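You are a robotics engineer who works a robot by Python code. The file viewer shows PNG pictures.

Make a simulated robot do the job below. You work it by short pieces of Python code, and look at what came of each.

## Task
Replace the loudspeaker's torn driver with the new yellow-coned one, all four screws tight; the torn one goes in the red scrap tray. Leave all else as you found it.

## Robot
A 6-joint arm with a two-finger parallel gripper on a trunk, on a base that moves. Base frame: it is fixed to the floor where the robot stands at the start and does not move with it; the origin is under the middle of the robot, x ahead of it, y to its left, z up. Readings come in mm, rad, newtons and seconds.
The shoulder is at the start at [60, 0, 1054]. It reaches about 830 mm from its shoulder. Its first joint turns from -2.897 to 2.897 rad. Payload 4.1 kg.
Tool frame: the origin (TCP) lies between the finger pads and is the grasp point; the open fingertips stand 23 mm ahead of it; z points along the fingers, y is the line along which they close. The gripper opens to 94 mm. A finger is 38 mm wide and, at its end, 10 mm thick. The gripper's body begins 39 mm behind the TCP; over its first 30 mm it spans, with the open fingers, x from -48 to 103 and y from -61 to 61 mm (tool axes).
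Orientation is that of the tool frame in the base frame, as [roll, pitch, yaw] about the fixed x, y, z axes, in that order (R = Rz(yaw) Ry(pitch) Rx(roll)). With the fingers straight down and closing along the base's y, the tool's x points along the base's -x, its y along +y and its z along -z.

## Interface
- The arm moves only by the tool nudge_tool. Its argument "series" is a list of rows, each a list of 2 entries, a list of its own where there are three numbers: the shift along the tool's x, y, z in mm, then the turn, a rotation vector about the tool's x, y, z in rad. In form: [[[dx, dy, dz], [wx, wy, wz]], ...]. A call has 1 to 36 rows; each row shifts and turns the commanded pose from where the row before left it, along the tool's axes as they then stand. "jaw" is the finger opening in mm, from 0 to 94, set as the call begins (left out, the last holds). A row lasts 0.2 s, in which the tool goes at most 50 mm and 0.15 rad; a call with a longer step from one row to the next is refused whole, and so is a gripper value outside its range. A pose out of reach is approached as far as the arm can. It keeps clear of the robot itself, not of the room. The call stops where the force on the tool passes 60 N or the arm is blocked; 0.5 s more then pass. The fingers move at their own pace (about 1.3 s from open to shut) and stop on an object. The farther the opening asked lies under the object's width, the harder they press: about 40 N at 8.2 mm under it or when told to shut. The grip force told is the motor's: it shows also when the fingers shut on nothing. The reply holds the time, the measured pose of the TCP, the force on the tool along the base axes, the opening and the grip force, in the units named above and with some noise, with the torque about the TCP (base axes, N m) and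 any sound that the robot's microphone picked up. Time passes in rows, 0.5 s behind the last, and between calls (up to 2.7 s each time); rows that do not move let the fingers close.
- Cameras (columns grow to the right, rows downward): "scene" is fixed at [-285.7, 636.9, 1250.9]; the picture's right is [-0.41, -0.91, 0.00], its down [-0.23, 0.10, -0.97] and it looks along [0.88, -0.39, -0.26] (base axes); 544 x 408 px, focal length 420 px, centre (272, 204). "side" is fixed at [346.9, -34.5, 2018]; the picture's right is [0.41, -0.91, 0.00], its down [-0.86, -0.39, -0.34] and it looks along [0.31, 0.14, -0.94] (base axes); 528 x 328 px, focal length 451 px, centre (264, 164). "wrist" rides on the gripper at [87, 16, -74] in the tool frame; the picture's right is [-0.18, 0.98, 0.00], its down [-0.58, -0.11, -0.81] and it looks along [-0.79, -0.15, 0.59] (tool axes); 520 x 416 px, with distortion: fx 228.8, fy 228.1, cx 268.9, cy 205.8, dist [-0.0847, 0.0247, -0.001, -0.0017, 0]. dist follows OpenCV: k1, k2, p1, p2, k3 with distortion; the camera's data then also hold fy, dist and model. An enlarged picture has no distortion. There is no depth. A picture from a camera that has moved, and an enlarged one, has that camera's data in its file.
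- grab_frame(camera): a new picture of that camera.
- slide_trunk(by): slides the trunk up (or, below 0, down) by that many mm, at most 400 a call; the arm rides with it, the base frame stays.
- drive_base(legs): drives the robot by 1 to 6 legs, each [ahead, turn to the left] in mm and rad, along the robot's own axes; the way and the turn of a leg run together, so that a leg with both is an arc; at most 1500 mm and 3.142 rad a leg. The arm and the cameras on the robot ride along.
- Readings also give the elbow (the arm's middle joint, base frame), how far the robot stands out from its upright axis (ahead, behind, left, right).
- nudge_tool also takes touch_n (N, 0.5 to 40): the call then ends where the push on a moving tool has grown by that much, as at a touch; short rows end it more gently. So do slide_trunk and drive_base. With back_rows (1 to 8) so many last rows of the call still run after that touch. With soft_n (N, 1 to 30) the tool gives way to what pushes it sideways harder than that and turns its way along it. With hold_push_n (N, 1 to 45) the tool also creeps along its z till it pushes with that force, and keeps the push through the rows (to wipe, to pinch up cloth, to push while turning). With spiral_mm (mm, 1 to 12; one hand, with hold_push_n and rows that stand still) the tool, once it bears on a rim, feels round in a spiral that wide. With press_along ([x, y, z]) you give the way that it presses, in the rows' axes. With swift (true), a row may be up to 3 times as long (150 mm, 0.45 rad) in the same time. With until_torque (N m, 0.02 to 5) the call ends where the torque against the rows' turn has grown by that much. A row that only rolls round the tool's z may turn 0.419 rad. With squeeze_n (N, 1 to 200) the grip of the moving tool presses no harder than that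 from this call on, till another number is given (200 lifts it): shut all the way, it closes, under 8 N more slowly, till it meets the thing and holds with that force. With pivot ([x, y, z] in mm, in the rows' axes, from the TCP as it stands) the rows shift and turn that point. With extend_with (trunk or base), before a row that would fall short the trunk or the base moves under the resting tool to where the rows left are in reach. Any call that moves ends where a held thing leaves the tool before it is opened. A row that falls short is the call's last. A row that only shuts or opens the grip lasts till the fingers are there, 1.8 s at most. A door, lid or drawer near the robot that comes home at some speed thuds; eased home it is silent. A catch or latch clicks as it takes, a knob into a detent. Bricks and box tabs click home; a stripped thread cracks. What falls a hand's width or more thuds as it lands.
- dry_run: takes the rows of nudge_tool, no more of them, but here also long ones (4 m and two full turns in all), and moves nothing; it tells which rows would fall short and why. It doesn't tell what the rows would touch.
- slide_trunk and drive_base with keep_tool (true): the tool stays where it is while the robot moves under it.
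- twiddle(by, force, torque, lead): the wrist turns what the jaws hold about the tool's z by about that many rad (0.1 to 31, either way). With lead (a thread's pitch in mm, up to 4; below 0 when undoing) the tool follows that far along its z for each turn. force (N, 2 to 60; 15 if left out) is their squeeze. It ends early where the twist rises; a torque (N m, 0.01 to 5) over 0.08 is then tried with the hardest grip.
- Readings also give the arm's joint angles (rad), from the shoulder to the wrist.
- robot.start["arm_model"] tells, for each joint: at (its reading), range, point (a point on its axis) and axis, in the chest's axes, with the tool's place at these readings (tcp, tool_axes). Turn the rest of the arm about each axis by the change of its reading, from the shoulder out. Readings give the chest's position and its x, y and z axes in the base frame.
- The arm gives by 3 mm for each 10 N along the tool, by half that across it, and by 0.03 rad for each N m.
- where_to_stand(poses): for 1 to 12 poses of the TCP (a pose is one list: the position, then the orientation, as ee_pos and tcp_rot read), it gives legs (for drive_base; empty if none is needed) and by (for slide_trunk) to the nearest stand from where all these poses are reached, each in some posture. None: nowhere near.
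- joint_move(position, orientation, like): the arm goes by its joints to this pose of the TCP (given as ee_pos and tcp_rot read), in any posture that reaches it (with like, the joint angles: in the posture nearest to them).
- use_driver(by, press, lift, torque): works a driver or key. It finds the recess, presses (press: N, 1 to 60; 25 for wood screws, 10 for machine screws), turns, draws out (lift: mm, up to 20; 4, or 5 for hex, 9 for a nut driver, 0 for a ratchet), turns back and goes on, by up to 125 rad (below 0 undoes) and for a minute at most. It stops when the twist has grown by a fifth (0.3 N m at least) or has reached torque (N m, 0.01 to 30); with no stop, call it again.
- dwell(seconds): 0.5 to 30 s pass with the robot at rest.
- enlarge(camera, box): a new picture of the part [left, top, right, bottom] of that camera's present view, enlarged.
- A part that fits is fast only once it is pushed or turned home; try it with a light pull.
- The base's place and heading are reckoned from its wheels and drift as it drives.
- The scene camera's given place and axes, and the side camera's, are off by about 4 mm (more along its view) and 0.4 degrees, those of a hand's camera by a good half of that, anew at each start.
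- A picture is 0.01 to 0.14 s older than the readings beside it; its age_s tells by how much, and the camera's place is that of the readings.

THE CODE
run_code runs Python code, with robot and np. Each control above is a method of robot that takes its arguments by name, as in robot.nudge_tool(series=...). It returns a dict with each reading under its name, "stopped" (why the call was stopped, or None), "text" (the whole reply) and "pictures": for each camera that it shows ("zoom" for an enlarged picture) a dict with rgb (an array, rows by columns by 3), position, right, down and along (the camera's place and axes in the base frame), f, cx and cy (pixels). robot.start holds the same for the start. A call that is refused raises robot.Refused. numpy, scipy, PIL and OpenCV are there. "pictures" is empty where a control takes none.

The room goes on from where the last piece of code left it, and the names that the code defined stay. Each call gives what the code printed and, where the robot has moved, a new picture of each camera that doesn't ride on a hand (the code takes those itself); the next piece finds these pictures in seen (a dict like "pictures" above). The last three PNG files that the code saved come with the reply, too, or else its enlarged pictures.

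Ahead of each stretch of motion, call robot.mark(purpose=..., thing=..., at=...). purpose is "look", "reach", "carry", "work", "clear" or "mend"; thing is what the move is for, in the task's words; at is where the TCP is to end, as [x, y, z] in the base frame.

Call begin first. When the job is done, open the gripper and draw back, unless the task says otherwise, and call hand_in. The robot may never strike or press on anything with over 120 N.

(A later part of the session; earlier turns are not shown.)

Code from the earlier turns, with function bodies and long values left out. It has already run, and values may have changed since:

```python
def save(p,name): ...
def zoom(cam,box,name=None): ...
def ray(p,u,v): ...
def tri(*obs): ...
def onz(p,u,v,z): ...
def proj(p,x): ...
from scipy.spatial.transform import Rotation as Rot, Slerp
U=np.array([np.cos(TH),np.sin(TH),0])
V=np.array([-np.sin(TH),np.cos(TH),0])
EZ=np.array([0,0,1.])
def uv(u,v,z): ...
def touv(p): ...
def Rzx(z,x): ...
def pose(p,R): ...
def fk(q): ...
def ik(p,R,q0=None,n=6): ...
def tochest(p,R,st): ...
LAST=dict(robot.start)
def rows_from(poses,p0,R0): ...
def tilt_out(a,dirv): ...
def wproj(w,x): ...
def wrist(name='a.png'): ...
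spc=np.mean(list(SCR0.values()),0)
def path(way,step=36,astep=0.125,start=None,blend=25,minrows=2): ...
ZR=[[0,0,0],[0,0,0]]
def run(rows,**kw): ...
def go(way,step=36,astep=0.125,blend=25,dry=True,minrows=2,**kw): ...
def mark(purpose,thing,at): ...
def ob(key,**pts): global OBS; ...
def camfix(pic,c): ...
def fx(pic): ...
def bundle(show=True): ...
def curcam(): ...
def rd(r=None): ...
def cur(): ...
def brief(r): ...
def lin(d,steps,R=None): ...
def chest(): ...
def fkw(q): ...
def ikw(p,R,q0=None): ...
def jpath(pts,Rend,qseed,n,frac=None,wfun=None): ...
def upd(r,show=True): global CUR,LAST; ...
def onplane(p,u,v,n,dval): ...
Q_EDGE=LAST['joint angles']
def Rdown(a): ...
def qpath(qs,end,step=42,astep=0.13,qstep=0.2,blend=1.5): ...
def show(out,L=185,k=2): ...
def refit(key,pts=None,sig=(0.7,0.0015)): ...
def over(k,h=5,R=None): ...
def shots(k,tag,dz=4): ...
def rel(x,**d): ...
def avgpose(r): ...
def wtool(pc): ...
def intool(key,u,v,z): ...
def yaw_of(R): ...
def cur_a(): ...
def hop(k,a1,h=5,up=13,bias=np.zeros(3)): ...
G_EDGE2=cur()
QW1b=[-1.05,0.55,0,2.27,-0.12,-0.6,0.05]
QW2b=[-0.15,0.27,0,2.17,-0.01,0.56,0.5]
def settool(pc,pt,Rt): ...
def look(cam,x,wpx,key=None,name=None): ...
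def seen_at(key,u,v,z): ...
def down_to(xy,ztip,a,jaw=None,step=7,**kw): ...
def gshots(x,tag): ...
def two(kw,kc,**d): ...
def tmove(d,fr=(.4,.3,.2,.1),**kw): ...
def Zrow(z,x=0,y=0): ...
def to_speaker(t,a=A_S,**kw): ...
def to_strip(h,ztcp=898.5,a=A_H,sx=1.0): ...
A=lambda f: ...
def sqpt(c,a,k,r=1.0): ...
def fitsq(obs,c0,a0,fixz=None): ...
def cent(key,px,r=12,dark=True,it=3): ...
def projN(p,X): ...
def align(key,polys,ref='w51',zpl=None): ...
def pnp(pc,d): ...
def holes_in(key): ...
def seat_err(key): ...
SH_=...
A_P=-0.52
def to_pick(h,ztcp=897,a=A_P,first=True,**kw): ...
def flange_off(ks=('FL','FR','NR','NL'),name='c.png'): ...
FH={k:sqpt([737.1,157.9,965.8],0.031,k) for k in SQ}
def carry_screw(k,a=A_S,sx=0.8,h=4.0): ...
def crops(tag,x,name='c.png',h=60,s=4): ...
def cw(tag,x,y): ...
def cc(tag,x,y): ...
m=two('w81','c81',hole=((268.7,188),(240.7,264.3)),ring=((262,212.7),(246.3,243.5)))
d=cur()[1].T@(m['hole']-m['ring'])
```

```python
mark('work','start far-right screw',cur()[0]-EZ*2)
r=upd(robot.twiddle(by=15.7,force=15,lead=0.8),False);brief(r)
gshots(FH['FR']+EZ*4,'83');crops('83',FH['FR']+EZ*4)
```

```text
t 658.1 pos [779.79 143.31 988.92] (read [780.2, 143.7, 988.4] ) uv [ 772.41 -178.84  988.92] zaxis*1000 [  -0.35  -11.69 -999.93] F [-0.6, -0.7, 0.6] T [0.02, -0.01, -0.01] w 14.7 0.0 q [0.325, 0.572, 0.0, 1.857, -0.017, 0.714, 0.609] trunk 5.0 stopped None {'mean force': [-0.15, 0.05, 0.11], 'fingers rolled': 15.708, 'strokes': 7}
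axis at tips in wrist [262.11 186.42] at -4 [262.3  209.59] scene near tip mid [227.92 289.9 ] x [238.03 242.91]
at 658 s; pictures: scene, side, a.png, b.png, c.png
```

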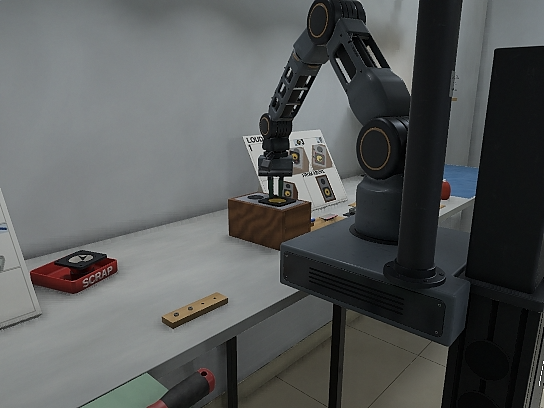

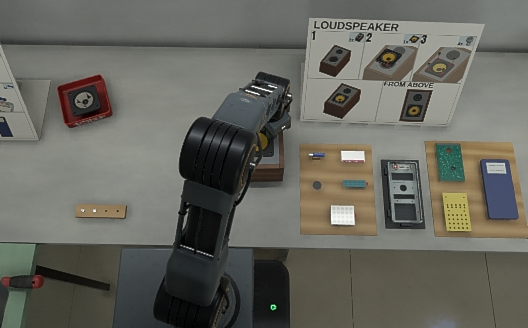

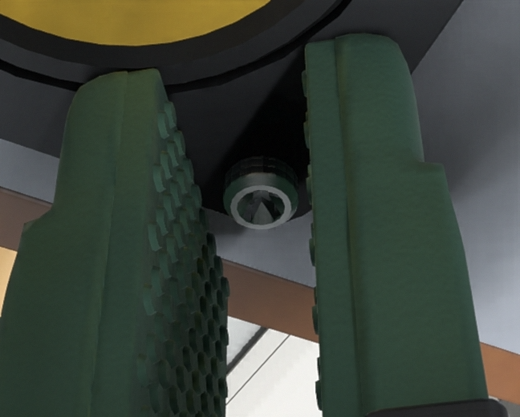

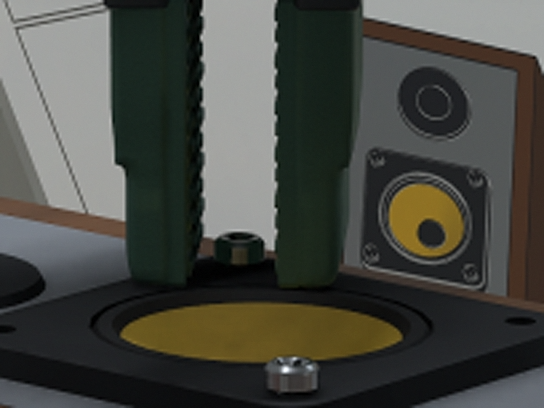

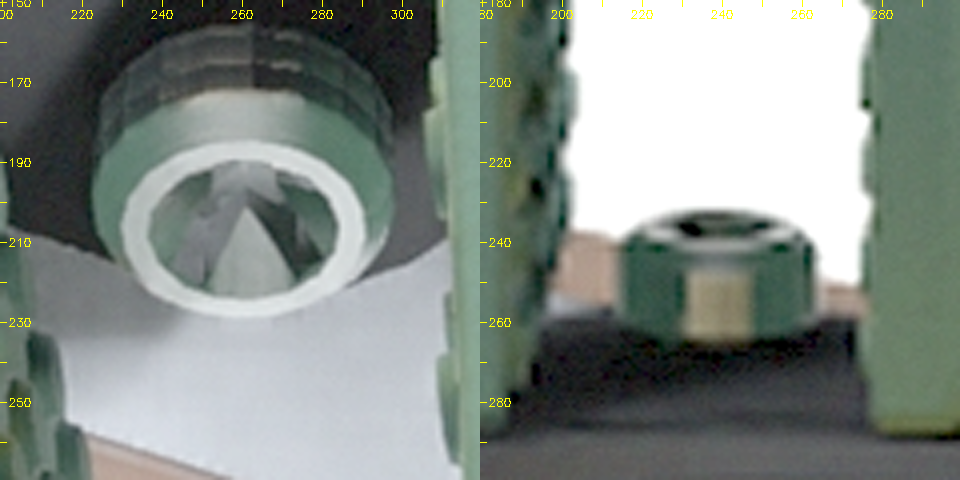

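```python
mark('reach','screw in the strip',SH_['h2']+EZ*19.6)
to_pick('h2',jaw=18)
gshots(SH_['h2'],'84');print(proj(fx('w84'),SH_['h2']))
flange_off(('FL','NR'))
```

```text
t 662.4 pos [419.53 484.31 895.5 ] (read [419.5, 484.3, 895.8] ) uv [577.61 277.35 895.5 ] zaxis*1000 [   2.03   -7.01 -999.97] F [0.7, -0.2, -0.3] T [0.0, 0.0, -0.01] w 18.1 0.1 q [-0.937, 0.702, 0.0, 2.049, -0.009, 0.396, 1.473] trunk 5.0 stopped None {"joints allow a turn about the tool's z of": [1.571, -4.363]}
axis at tips in wrist [243.07 243.65] at -4 [243.26 266.7 ] scene near tip mid [276.17 297.06] x [238.1  261.18]
[261.05 220.59]
FL [ 1.01 -0.03  0.  ]
NR [ 1.42 -0.39  0.  ]
at 662 s; pictures: scene, side, a.png, b.png, c.png
```

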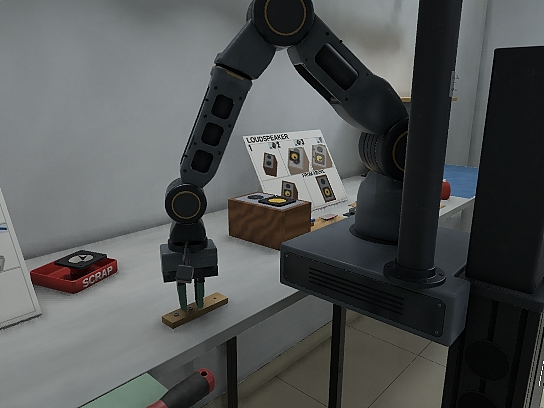

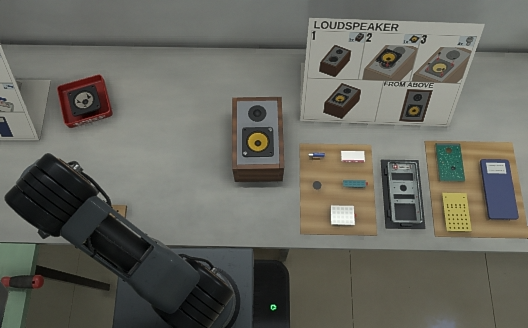

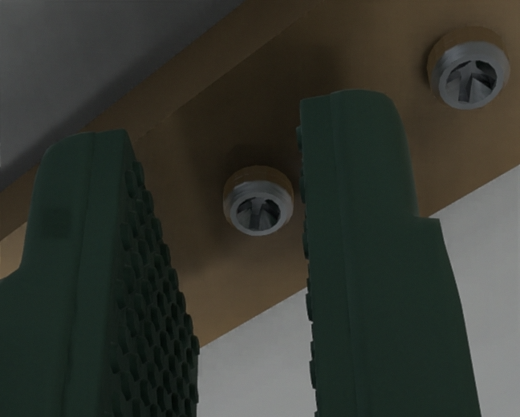

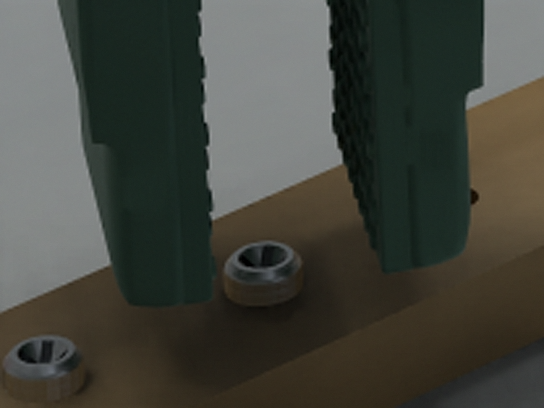

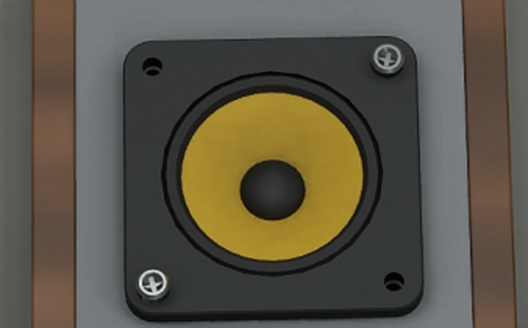

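```python
x=seen_at('w84',258.5,214,866.3)
down_to((x*2+SH_['h2']*.5+cur()[0])/3.5,863.3,A_P)
gshots(SH_['h2'],'85')
```

```text
seen at [420.86 485.79 866.3 ] in tool [-1.07  1.82 29.2 ]
t 663.4 pos [421.75 485.55 886.46] (read [421.8, 486.5, 887.0] ) uv [580.14 277.61 886.46] zaxis*1000 [   -0.79     0.3  -1000.  ] F [0.3, 0.5, -0.5] T [0.03, 0.02, 0.02] w 18.1 0.0 q [-0.93, 0.728, 0.0, 2.04, 0.003, 0.374, 1.449] trunk 5.0 stopped None {"joints allow a turn about the tool's z of": [1.571, -4.363]}
axis at tips in wrist [252.6  200.91] at -4 [252.79 224.07] scene near tip mid [263.89 361.1 ] x [238.1  261.18]
at 663 s; pictures: scene, side, a.png, b.png
```

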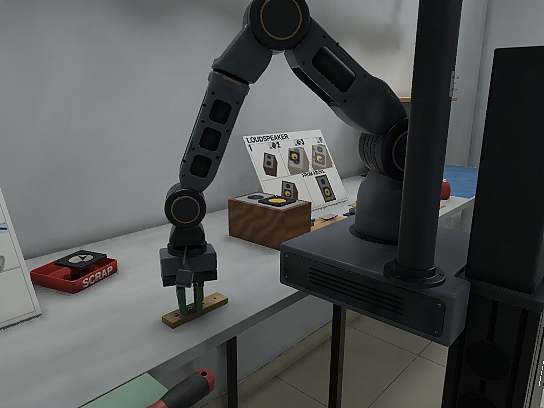

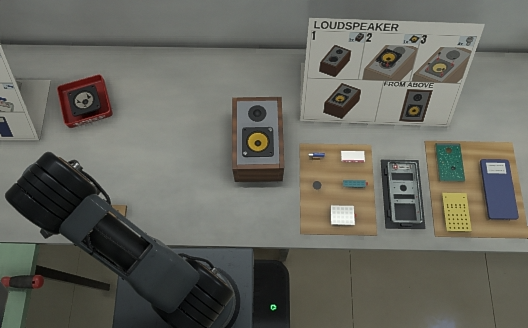

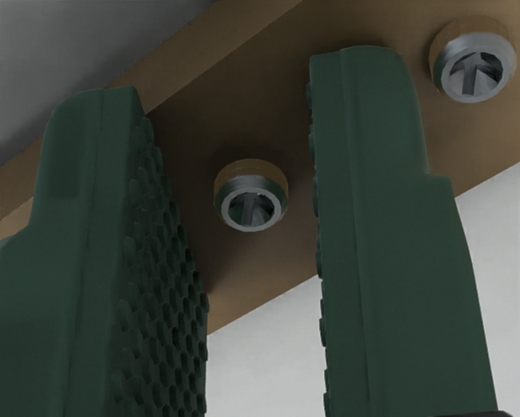

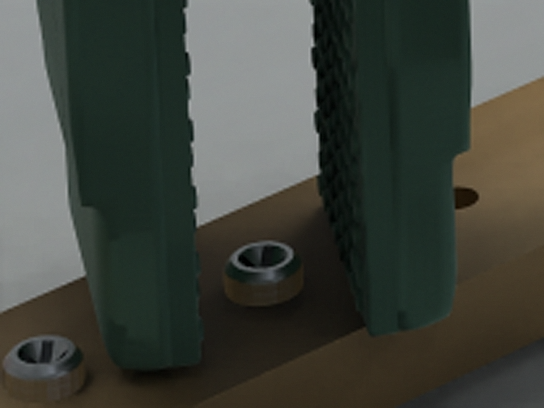

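```python
run([ZR],jaw=0,squeeze_n=26)
FH0={k:v.copy() for k,v in FH.items()}
FH['FL']=FH0['FL']+U*0.6
if 7.0<LAST['gripper_width']<9.5:
    mark('carry','screw to the far-left hole',FH['FL']+EZ*26)
    carry_screw('FL',a=-0.82,sx=0.6,h=3.0)
    gshots(FH['FL']+EZ*4,'86');crops('86',FH['FL']+EZ*4)
```

```text
t 664.6 pos [421.84 485.35 886.29] (read [421.9, 486.3, 887.0] ) uv [580.14 277.39 886.29] zaxis*1000 [   -0.83     2.47 -1000.  ] F [0.2, 1.1, 0.0] T [0.04, -0.01, -0.01] w 7.4 33.0 q [-0.929, 0.728, 0.0, 2.042, 0.005, 0.37, 1.445] trunk 5.0 stopped None {'mean force': [-0.22, 0.42, 0.42], "joints allow a turn about the tool's z of": [1.571, -4.363]}
target [ 753.51  200.49 1002.1 ]
t 669.0 pos [ 754.33  199.08 1002.84] (read [754.3, 199.3, 1002.6] ) uv [ 771.26 -117.55 1002.84] zaxis*1000 [    0.35     2.94 -1000.  ] F [-0.5, -0.4, -0.4] T [0.0, -0.01, 0.03] w 7.4 32.9 q [0.195, 0.503, 0.0, 1.927, 0.005, 0.71, 0.625] trunk 5.0 stopped None {"joints allow a turn about the tool's z of": [2.269, -3.665]}
axis at tips in wrist [257.13 290.87] at -4 [257.31 313.81] scene near tip mid [242.09 209.87] x [237.36 243.02]
at 669 s; pictures: scene, side, a.png, b.png, c.png
```

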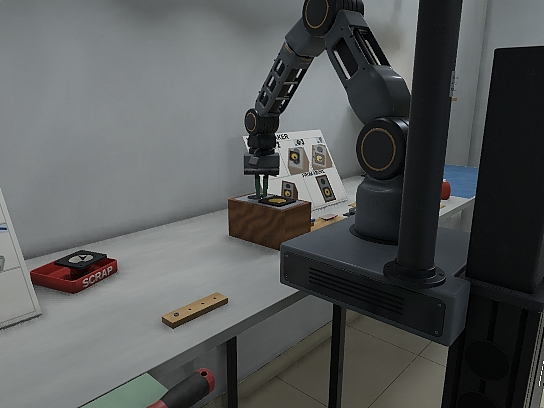

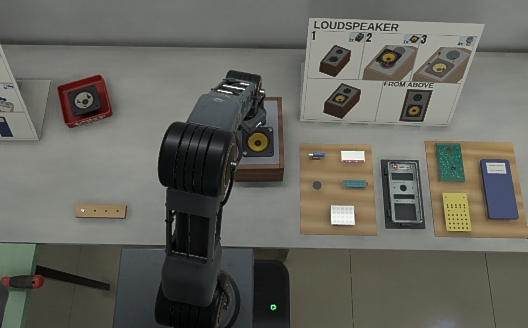

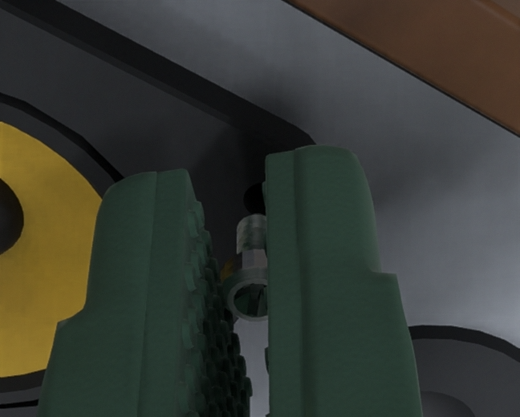

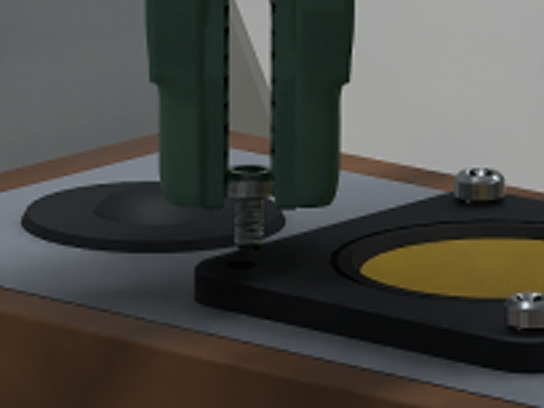

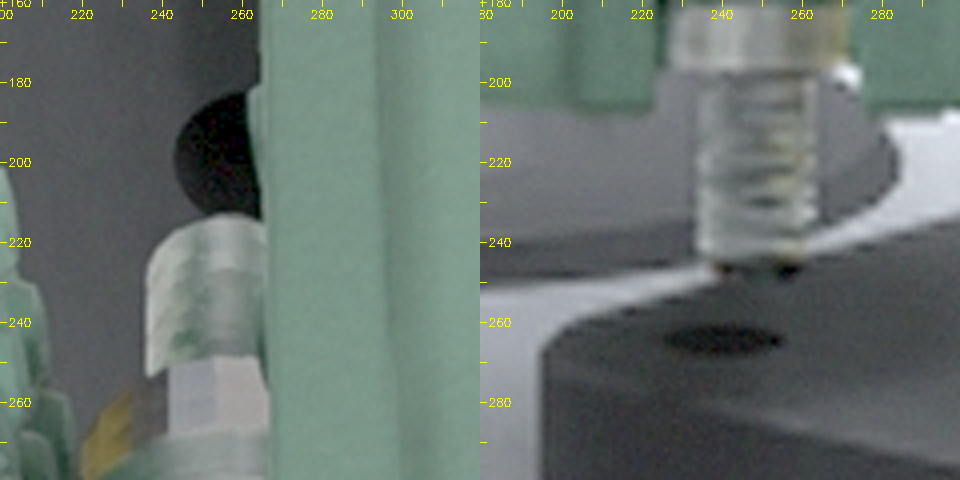

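```python
m=two('w86','c86',hole=((264,198.5),(240.3,264.5)),ring=((254.8,227.7),(248.5,241)))
d=cur()[1].T@(m['hole']-U*0.5-m['ring']);print(d)
run([Zrow(0.9,d[0]*.75,d[1]*.75)]+[Zrow(0.9)]*3+[Zrow(1.2)]*4+[Zrow(0.8)]*7,touch_n=3.5)
gshots(FH['FL']+EZ*4,'87');crops('87',FH['FL']+EZ*4)
```

```text
hole [752.08 201.12 966.18] tool [ 2.84  0.87 36.67] wrist ray [ 2.87  1.49 36.76] scene ray [ 2.82  0.26 36.57]
ring [752.7  199.29 970.02] tool [ 1.55 -0.55 32.82] wrist ray [ 1.58  0.04 32.93] scene ray [ 1.52 -1.14 32.72]
[1.64 1.06 3.84]
t 671.5 pos [752.5  200.99 993.75] (read [751.8, 201.4, 994.0] ) uv [ 770.33 -115.06  993.75] zaxis*1000 [  -0.78    4.31 -999.99] F [-2.8, 0.5, 0.8] T [0.01, 0.03, 0.0] w 7.4 33.1 q [0.19, 0.52, 0.0, 1.934, 0.007, 0.688, 0.628] trunk 5.0 stopped stopped in row 10: the force on the tool changed by as much as was asked; the commanded pose now lies on the row's line, as far along as the tool got {"joints allow a turn about the tool's z of": [2.269, -3.665], 'stopped in row 10': "the force on the tool changed by as much as was asked; the commanded pose now lies on the row's line, as far along as the tool got"}
axis at tips in wrist [266.69 229.43] at -4 [266.88 252.56] scene near tip mid [235.96 265.34] x [237.36 243.02]
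at 672 s; pictures: scene, side, a.png, b.png, c.png
```

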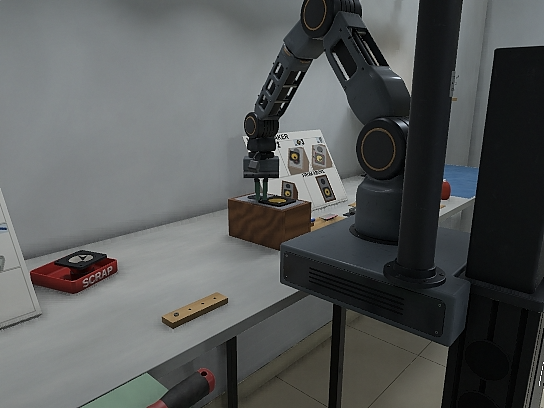

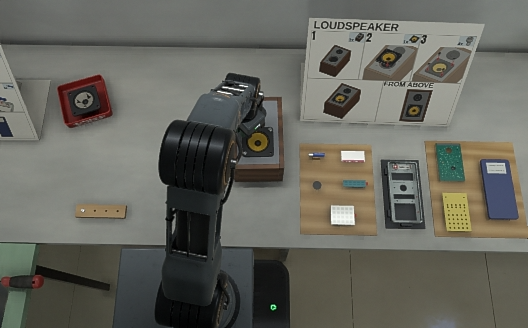

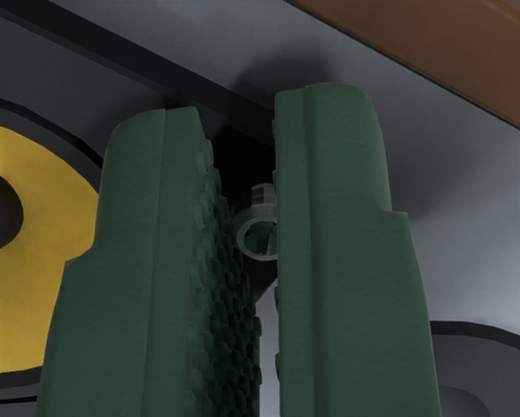

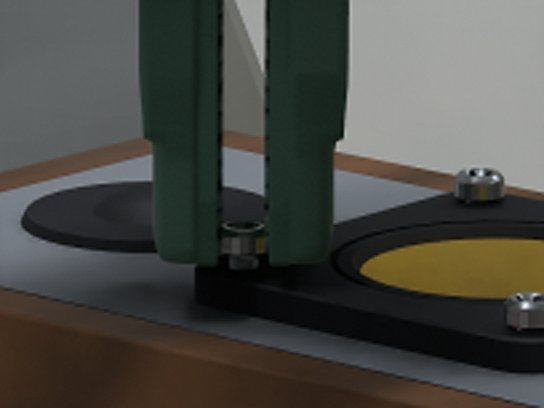

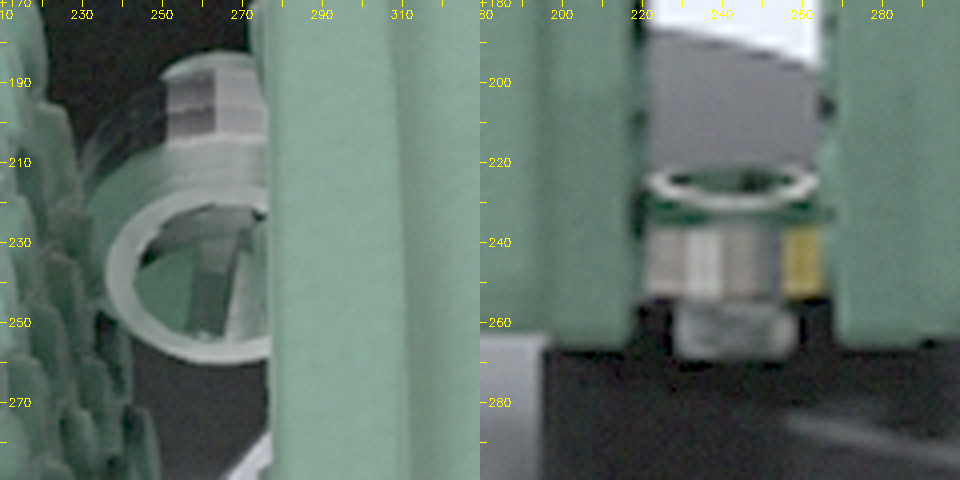

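```python
mark('work','start far-left screw',cur()[0]-EZ*2)
r=upd(robot.twiddle(by=15.7,force=15,lead=0.8),False);brief(r)
gshots(FH['FL']+EZ*4,'88');crops('88',FH['FL']+EZ*4)
```

```text
t 707.6 pos [752.7  200.83 990.68] (read [753.4, 200.6, 991.7] ) uv [ 770.46 -115.29  990.68] zaxis*1000 [  10.32  -10.18 -999.89] F [-0.2, -0.7, -0.8] T [0.03, 0.0, -0.01] w 14.2 0.0 q [0.183, 0.522, 0.0, 1.941, -0.019, 0.672, 0.674] trunk 5.0 stopped None {'mean force': [0.29, -0.46, 0.44], 'fingers rolled': 15.708, 'strokes': 7}
axis at tips in wrist [267.   200.66] at -4 [267.19 223.81] scene near tip mid [235.52 283.72] x [237.36 243.02]
at 708 s; pictures: scene, side, a.png, b.png, c.png
```

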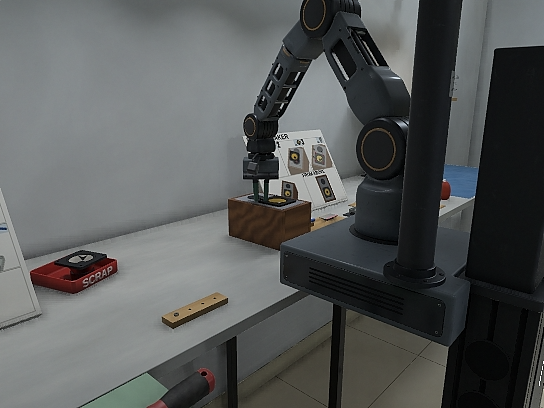

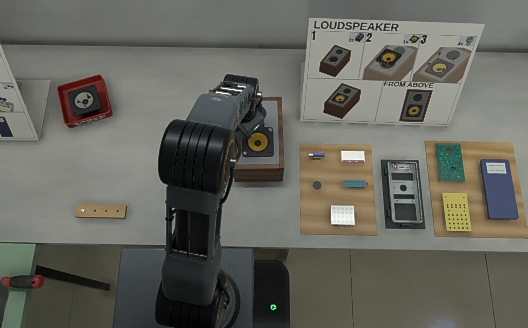

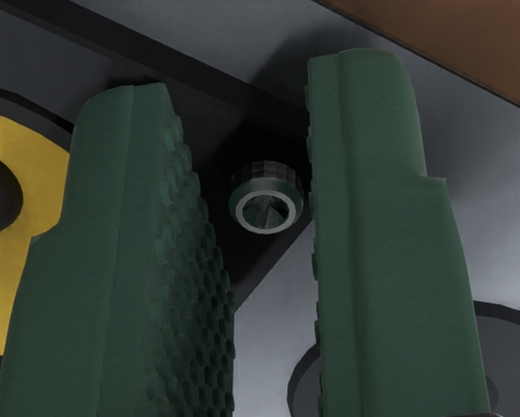

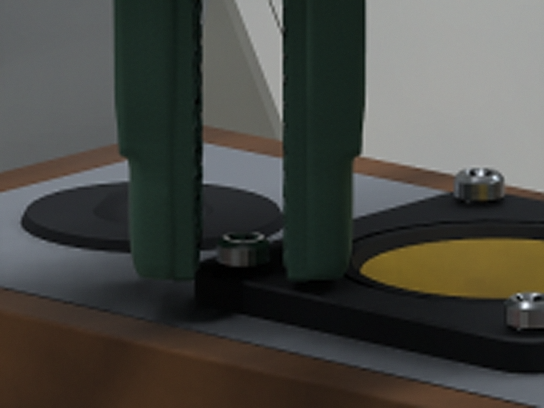

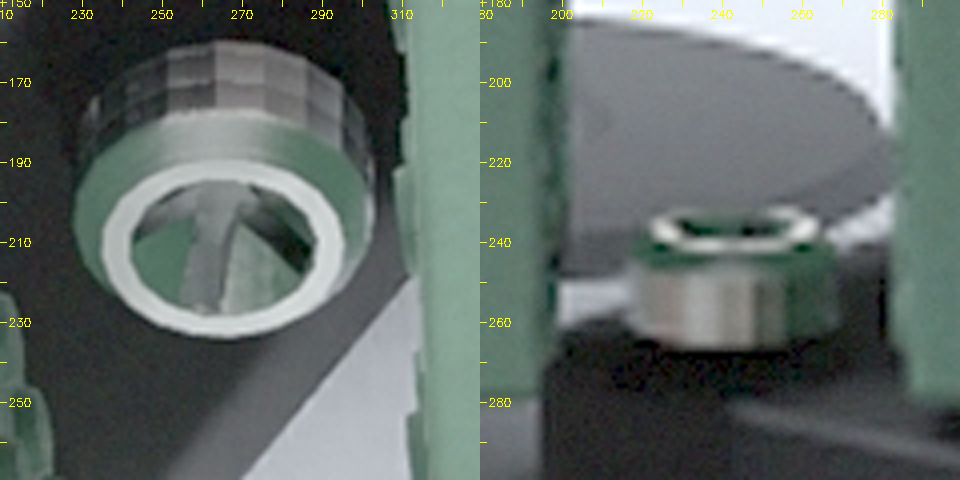

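```python
mark('reach','screw in the strip',SH_['h1']+EZ*19.6)
to_pick('h1',jaw=18)
gshots(SH_['h1'],'89');print(proj(fx('w89'),SH_['h1']))
flange_off(('NR',))
```

```text
t 711.6 pos [410.57 513.81 899.89] (read [411.0, 513.7, 899.5] ) uv [581.13 307.99 899.89] zaxis*1000 [   -1.5     -0.02 -1000.  ] F [-0.3, -0.3, 0.0] T [-0.01, 0.0, 0.0] w 18.6 0.1 q [-0.972, 0.731, 0.0, 1.951, 0.005, 0.461, 1.499] trunk 5.0 stopped None {"joints allow a turn about the tool's z of": [1.396, -4.363]}
axis at tips in wrist [266.73 276.66] at -4 [266.92 299.63] scene near tip mid [235.37 257.2 ] x [230.   260.02]
[261.44 220.2 ]
NR [ 1.42 -0.38  0.  ]
at 712 s; pictures: scene, side, a.png, b.png, c.png
```

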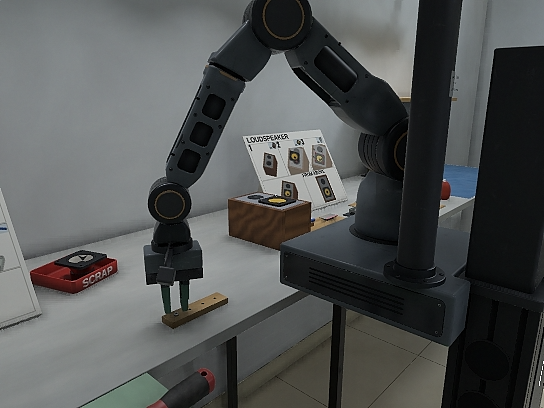

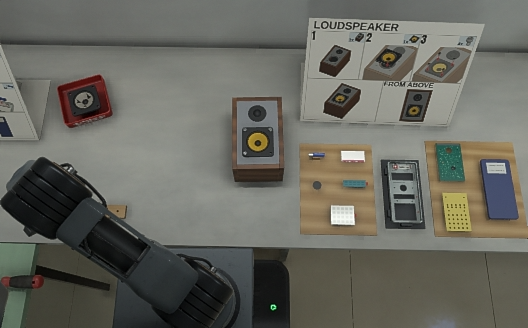

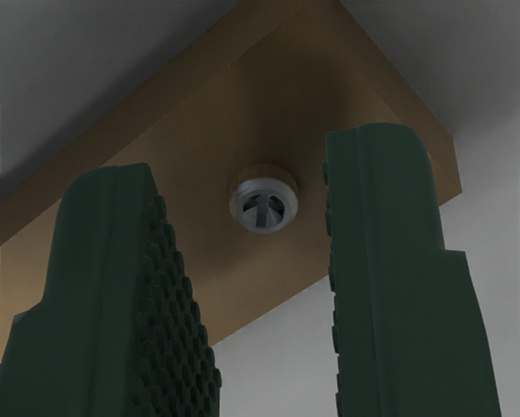

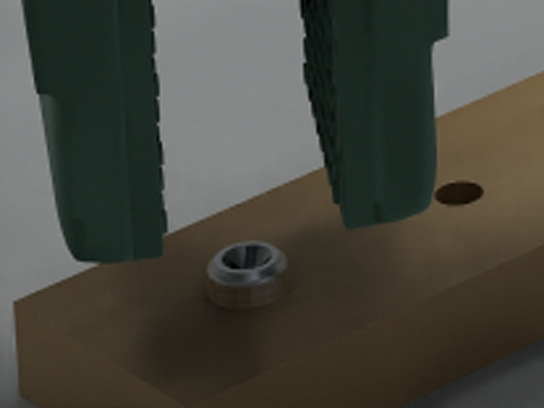

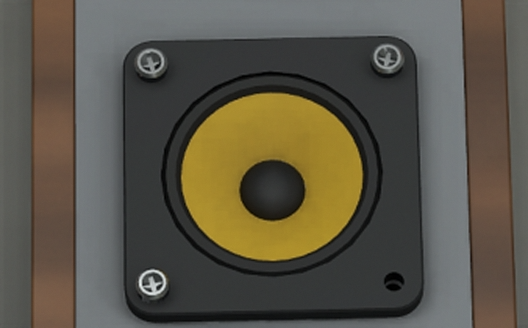

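```python
x=seen_at('w89',263.5,211.5,866.3)
down_to((x+SH_['h1']+cur()[0])/3,862.8,A_P)
gshots(SH_['h1'],'90')
```

```text
seen at [409.14 513.86 866.3 ] in tool [ 1.37 -0.11 33.59]
t 712.9 pos [409.64 513.   885.45] (read [410.0, 512.3, 886.0] ) uv [579.96 307.62 885.45] zaxis*1000 [   -1.41     1.23 -1000.  ] F [0.4, 0.2, 0.0] T [0.05, 0.02, 0.01] w 18.6 0.0 q [-0.974, 0.77, 0.0, 1.941, 0.005, 0.429, 1.492] trunk 5.0 stopped None {"joints allow a turn about the tool's z of": [1.396, -4.363]}
axis at tips in wrist [257.31 186.42] at -4 [257.5  209.59] scene near tip mid [252.3 375.3] x [230.   260.02]
at 713 s; pictures: scene, side, a.png, b.png
```

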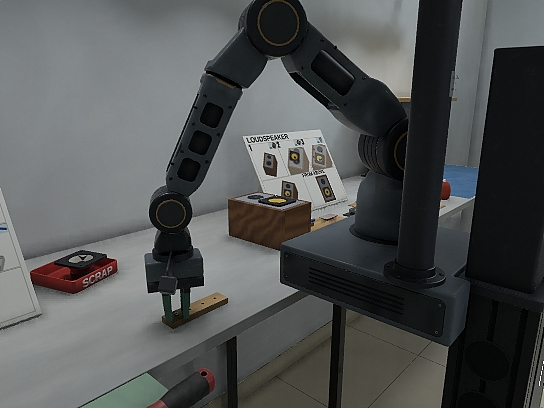

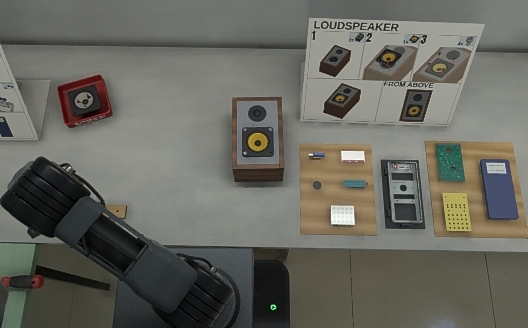

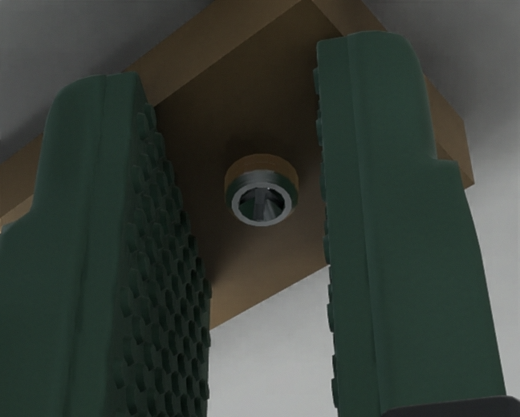

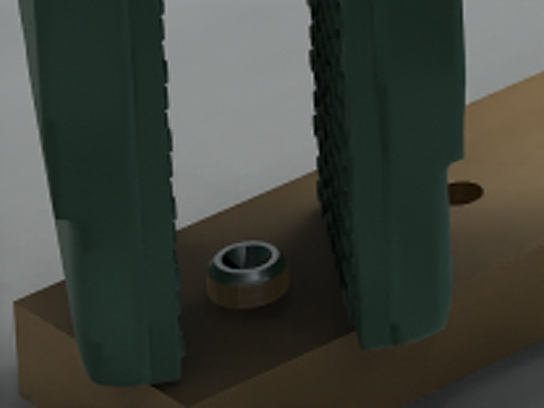

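```python
run([ZR],jaw=0,squeeze_n=26)
FH['NR']=FH0['NR']+U*0.8
if 7.0<LAST['gripper_width']<9.5:
    mark('carry','screw to the near-right hole',FH['NR']+EZ*26)
    FH['NR']=FH['NR']+V*0.9
    carry_screw('NR',a=-0.88,sx=0.5,h=2.0)
    FH['NR']=FH['NR']-V*0.9
    gshots(FH['NR']+EZ*4,'91');crops('91',FH['NR']+EZ*4)
```

```text
t 714.5 pos [409.5 513.  885.3] (read [409.9, 512.6, 885.9] ) uv [579.83 307.67 885.3 ] zaxis*1000 [   -1.52     0.22 -1000.  ] F [-0.1, -0.4, 0.4] T [-0.02, -0.03, -0.03] w 7.9 26.8 q [-0.974, 0.771, 0.0, 1.941, 0.005, 0.431, 1.492] trunk 5.0 stopped None {'mean force': [0.12, -0.16, 0.09], "joints allow a turn about the tool's z of": [1.396, -4.363]}
target [ 722.61  116.23 1001.1 ]
t 719.3 pos [723.57 116.79 999.59] (read [724.1, 117.3, 999.9] ) uv [ 710.28 -180.8   999.59] zaxis*1000 [   1.81    3.13 -999.99] F [-0.2, 0.5, 0.8] T [-0.03, 0.03, -0.02] w 7.9 26.6 q [0.384, 0.414, 0.0, 2.091, 0.005, 0.635, 0.501] trunk 5.0 stopped None {"joints allow a turn about the tool's z of": [2.443, -3.491]}
axis at tips in wrist [271.47 257.75] at -4 [271.66 280.8 ] scene near tip mid [222.86 230.33] x [231.01 242.63]
at 719 s; pictures: scene, side, a.png, b.png, c.png
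```

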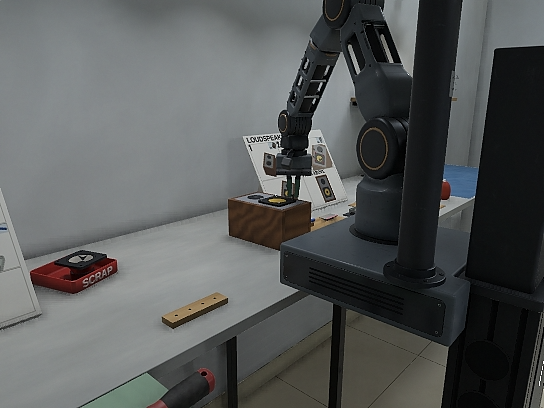

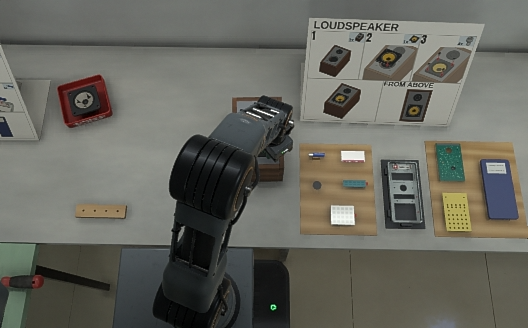

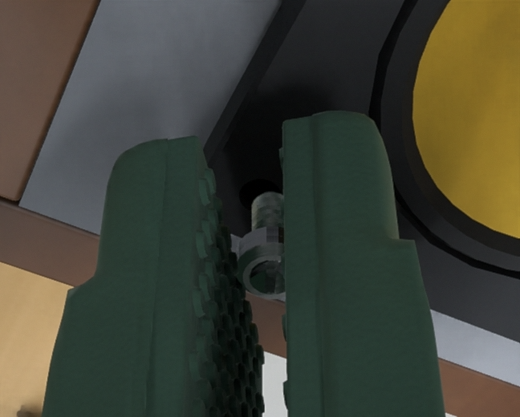

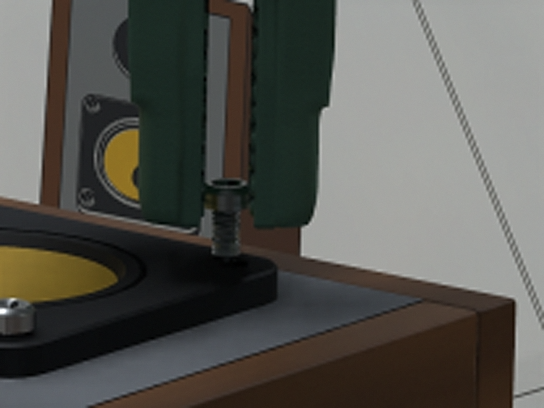

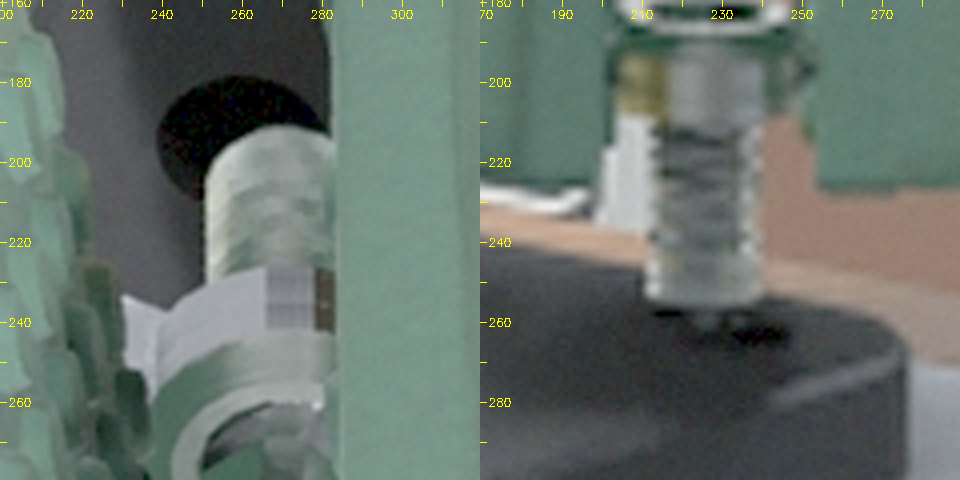

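```python
m=two('w91','c91',hole=((260,194.5),(232.5,262.7)),ring=((269.3,205.7),(225.3,253)))
Rt=cur()[1];dth=uv(-1.42,0.38,0)
d=Rt.T@(m['hole']+dth*0.2-m['ring']);d2=Rt.T@(dth*0.75);print(d,d2)
run([Zrow(0.1,d[0]*.8,d[1]*.8)]+[Zrow(0.9)]*3+[Zrow(0.9,d2[0]/3,d2[1]/3)]*3+[Zrow(0.8)]*7,touch_n=4.5)
gshots(FH['NR']+EZ*4,'92');crops('92',FH['NR']+EZ*4)
```

```text
hole [721.61 116.13 966.38] tool [ 1.45 -1.6  33.2 ] wrist ray [ 1.47 -1.15 33.29] scene ray [ 1.43 -2.05 33.12]
ring [722.72 116.89 967.99] tool [ 0.81 -0.41 31.6 ] wrist ray [ 0.82 -0.08 31.66] scene ray [ 0.8  -0.75 31.54]
[ 0.88 -1.36  1.6 ] [ 0.9  -0.64 -0.  ]
t 722.0 pos [721.11 115.33 992.81] (read [720.7, 115.6, 993.8] ) uv [ 707.45 -181.16  992.81] zaxis*1000 [   4.01    2.87 -999.99] F [0.4, 0.6, -0.2] T [0.04, 0.0, 0.01] w 7.9 26.6 q [0.387, 0.424, 0.0, 2.103, 0.005, 0.609, 0.499] trunk 5.0 stopped stopped in row 11: the force on the tool changed by as much as was asked; the commanded pose now lies on the row's line, as far along as the tool got {"joints allow a turn about the tool's z of": [2.443, -3.491], 'stopped in row 11': "the force on the tool changed by as much as was asked; the commanded pose now lies on the row's line, as far along as the tool got"}
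axis at tips in wrist [252.59 210.43] at -4 [252.78 233.57] scene near tip mid [236.   270.68] x [231.01 242.63]
at 722 s; pictures: scene, side, a.png, b.png, c.png
```

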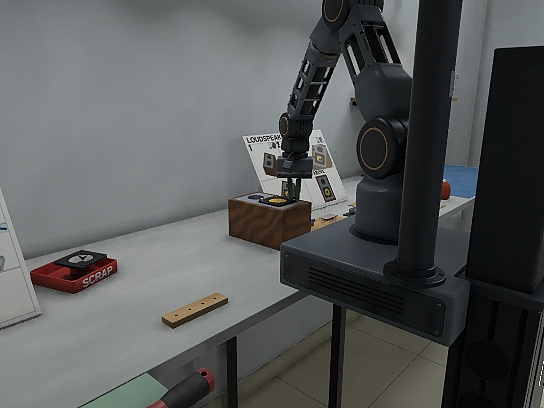

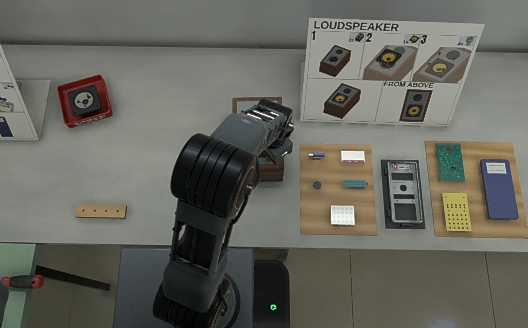

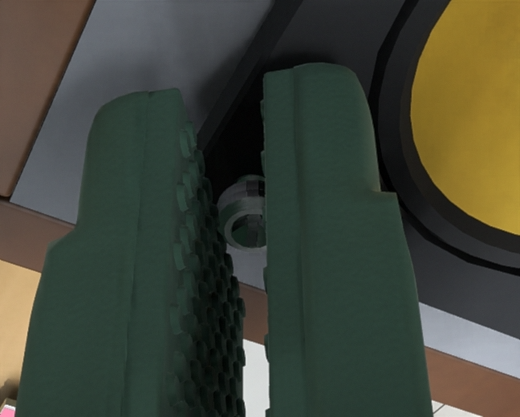

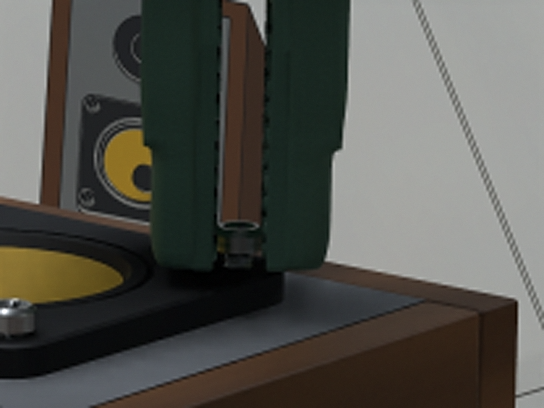

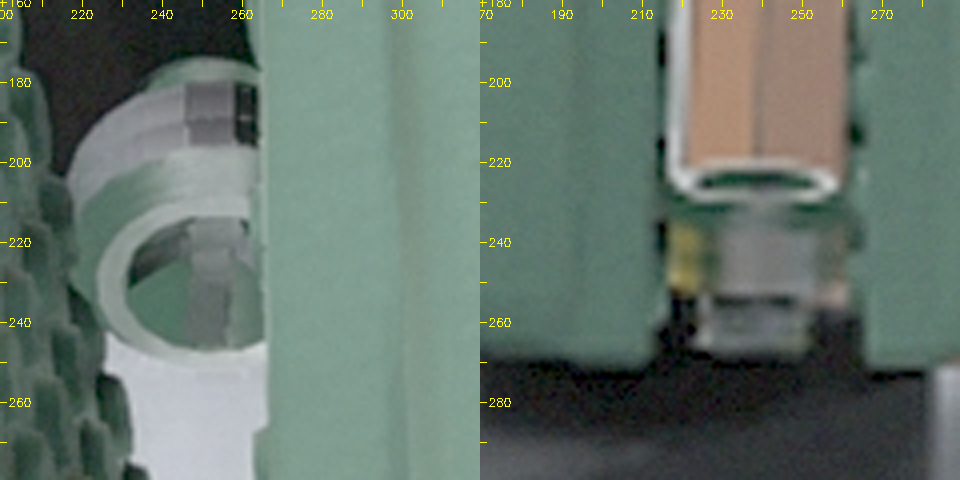

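```python
mark('work','start near-right screw',cur()[0]-EZ*2)
r=upd(robot.twiddle(by=15.7,force=15,lead=0.8),False);brief(r)
gshots(FH['NR']+EZ*4,'93');crops('93',FH['NR']+EZ*4)
```

```text
t 758.3 pos [721.53 115.66 989.13] (read [721.7, 115.8, 990.0] ) uv [ 707.96 -181.03  989.13] zaxis*1000 [  -1.61    9.31 -999.96] F [0.5, 0.0, 0.0] T [-0.02, 0.01, 0.03] w 14.7 0.1 q [0.391, 0.436, 0.0, 2.1, 0.016, 0.607, 0.494] trunk 5.0 stopped None {'mean force': [0.27, -0.17, 0.22], 'fingers rolled': 15.708, 'strokes': 7}
axis at tips in wrist [262.11 186.42] at -4 [262.3  209.59] scene near tip mid [231.52 290.21] x [231.01 242.63]
at 758 s; pictures: scene, side, a.png, b.png, c.png
```

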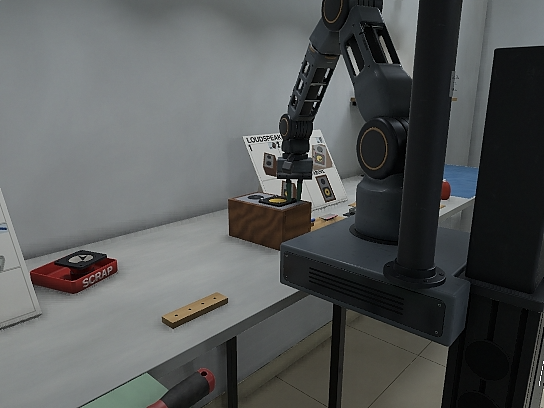

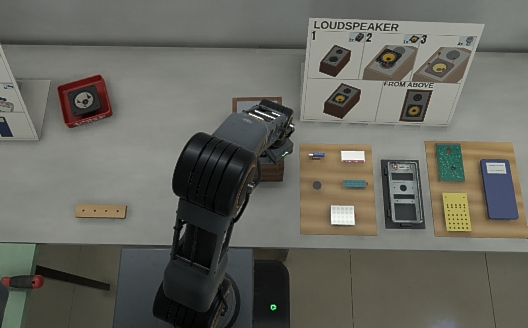

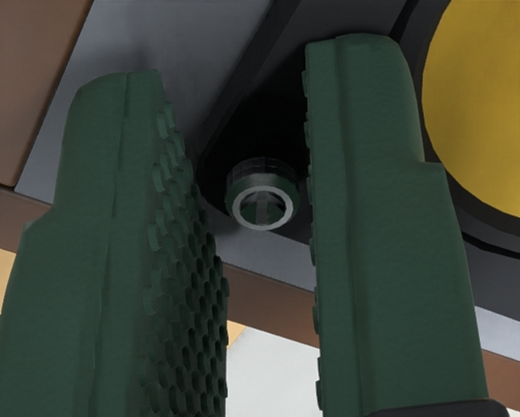

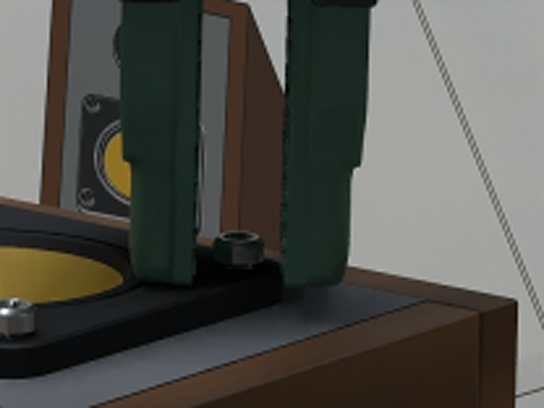

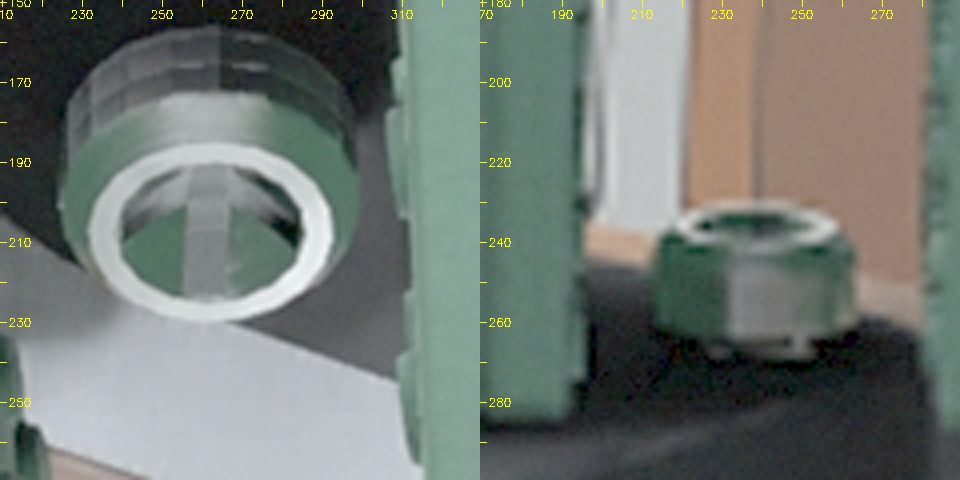

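```python
Rg2=G_EDGE2[1]@Rot.from_euler('y',0.027).as_matrix();print(touv(Rg2[:,2])*1000,touv(G_EDGE2[0]))
pg2=G_EDGE2[0]-V*1.0
mark('clear','near-right screw',cur()[0]+EZ*20)
run([Zrow(-4),Zrow(-9),Zrow(-9)],squeeze_n=200)
p0,R0=cur();e,q1=ikw(p0+EZ*12+V*40,R0,LAST['joint angles'])
e,qup3=ikw(pg2-V*8-Rg2[:,0]*62,Rg2,Q_EDGE)
out=qpath([q1,QW2b,QW1b,qup3,Q_EDGE],(pg2-V*6+EZ*0.5,Rg2),blend=1.0)
show(out[:-5],L=23,k=3);show(out[-5:],L=23,k=1);rows=rows_from(out,*cur());t=robot.dry_run(series=rows)['text'];print(len(rows),t)
```

```text
[  8.49 998.33 -57.15] [397.08 400.22 866.73]
t 759.4 pos [ 721.38  115.94 1011.02] (read [721.0, 116.6, 1010.8] ) uv [ 707.94 -180.71 1011.02] zaxis*1000 [  -1.85    9.47 -999.95] F [-0.5, -0.1, 0.4] T [-0.02, -0.01, 0.03] w 14.7 0.0 q [0.389, 0.382, 0.0, 2.094, 0.014, 0.667, 0.496] trunk 5.0 stopped None {"joints allow a turn about the tool's z of": [2.443, -3.491]}
tcp [ 708.32 -172.89 1013.42] tip [ 708.37 -172.68  990.42] cam [ 657.59  -85.9  1094.14] wrist [ 707.96 -174.56 1190.41]
tcp [ 723.66  -89.88 1027.18] tip [ 724.71  -89.93 1004.21] cam [ 654.52  -12.51 1103.93] wrist [ 715.54  -89.5  1204.  ]
tcp [ 734.77   17.28 1033.54] tip [ 738.13   17.65 1010.79] cam [ 635.19   64.81 1100.48] wrist [ 708.91   14.45 1208.62]
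tcp [ 738.48  107.38 1015.56] tip [745.3  109.71 993.72] cam [ 619.07  117.06 1063.54] wrist [ 685.98   89.39 1183.63]
tcp [ 719.43  198.97 1000.11] tip [728.71 204.88 979.92] cam [ 597.11  166.6  1025.52] wrist [ 647.99  153.46 1155.53]
tcp [672.67 287.25 990.56] tip [682.61 297.76 972.68] cam [565.25 215.73 991.7 ] wrist [ 596.18  206.35 1128.15]
tcp [598.48 362.99 986.41] tip [606.94 378.32 971.49] cam [521.14 262.46 962.6 ] wrist [ 533.44  245.   1101.2 ]
tcp [513.59 409.41 960.18] tip [519.21 429.29 950.08] cam [471.11 300.8  904.9 ] wrist [ 470.36  256.37 1037.91]
tcp [450.98 414.26 940.85] tip [454.04 436.27 934.93] cam [430.61 312.77 863.77] wrist [427.42 244.86 986.42]
tcp [418.97 407.72 933.38] tip [420.61 430.37 929.72] cam [408.63 313.13 846.2 ] wrist [406.35 233.44 961.56]
tcp [398.48 400.07 917.83] tip [399.08 422.98 915.84] cam [394.7  311.68 823.87] wrist [393.87 223.8  933.15]
tcp [393.03 395.59 895.57] tip [393.22 418.55 894.25] cam [391.62 309.93 799.05] wrist [391.55 218.89 905.71]
tcp [395.98 394.18 875.29] tip [396.18 417.14 873.97] cam [394.55 308.52 778.76] wrist [394.49 217.47 885.41]
tcp [397.08 393.22 867.23] tip [397.27 416.18 865.92] cam [395.61 307.57 770.7 ] wrist [395.58 216.51 877.35]
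tcp [397.08 393.22 867.23] tip [397.27 416.18 865.92] cam [395.61 307.57 770.7 ] wrist [395.58 216.51 877.35]
29 every row is in reach
at 759 s; pictures: scene, side
```

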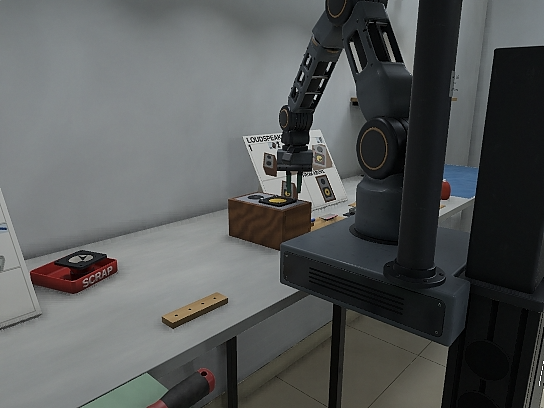

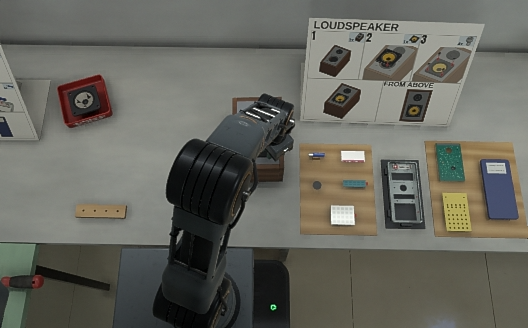

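```python
def subdiv(out,n):
    res=list(out[:-n])
    for (p,R),(q,Q) in zip(out[-n-1:-1],out[-n:]):
        res+=[((p+q)/2,Rot.from_matrix([R,Q]).mean().as_matrix()),(q,Q)]
    return res
mark('reach','screwdriver',pg2)
run(rows_from(subdiv(out,4),*cur()),jaw=62)
z=look('wrist',uv(401,400,860),170,'w94','a.png')
z=look('scene',uv(401,440,866),110,'c94','b.png')
z=look('side',spc,56,'s94','c.png');z=look('scene',spc,56,'c94s')
print(touv(onplane(fx('w24'),269,203,V,392)))
```

```text
t 766.3 pos [205.85 516.63 869.68] (read [205.9, 516.3, 869.7] ) uv [394.44 392.05 869.68] zaxis*1000 [-392.81  918.11  -52.62] F [0.2, 0.0, 0.3] T [-0.02, 0.0, -0.01] w 61.8 0.1 q [-1.386, 1.264, 0.0, 2.135, -0.176, -1.772, -0.199] trunk 5.0 stopped None {"joints allow a turn about the tool's z of": [3.142, -2.793]}
[399.62 392.   849.16]
at 766 s; pictures: scene, side, a.png, b.png, c.png
```

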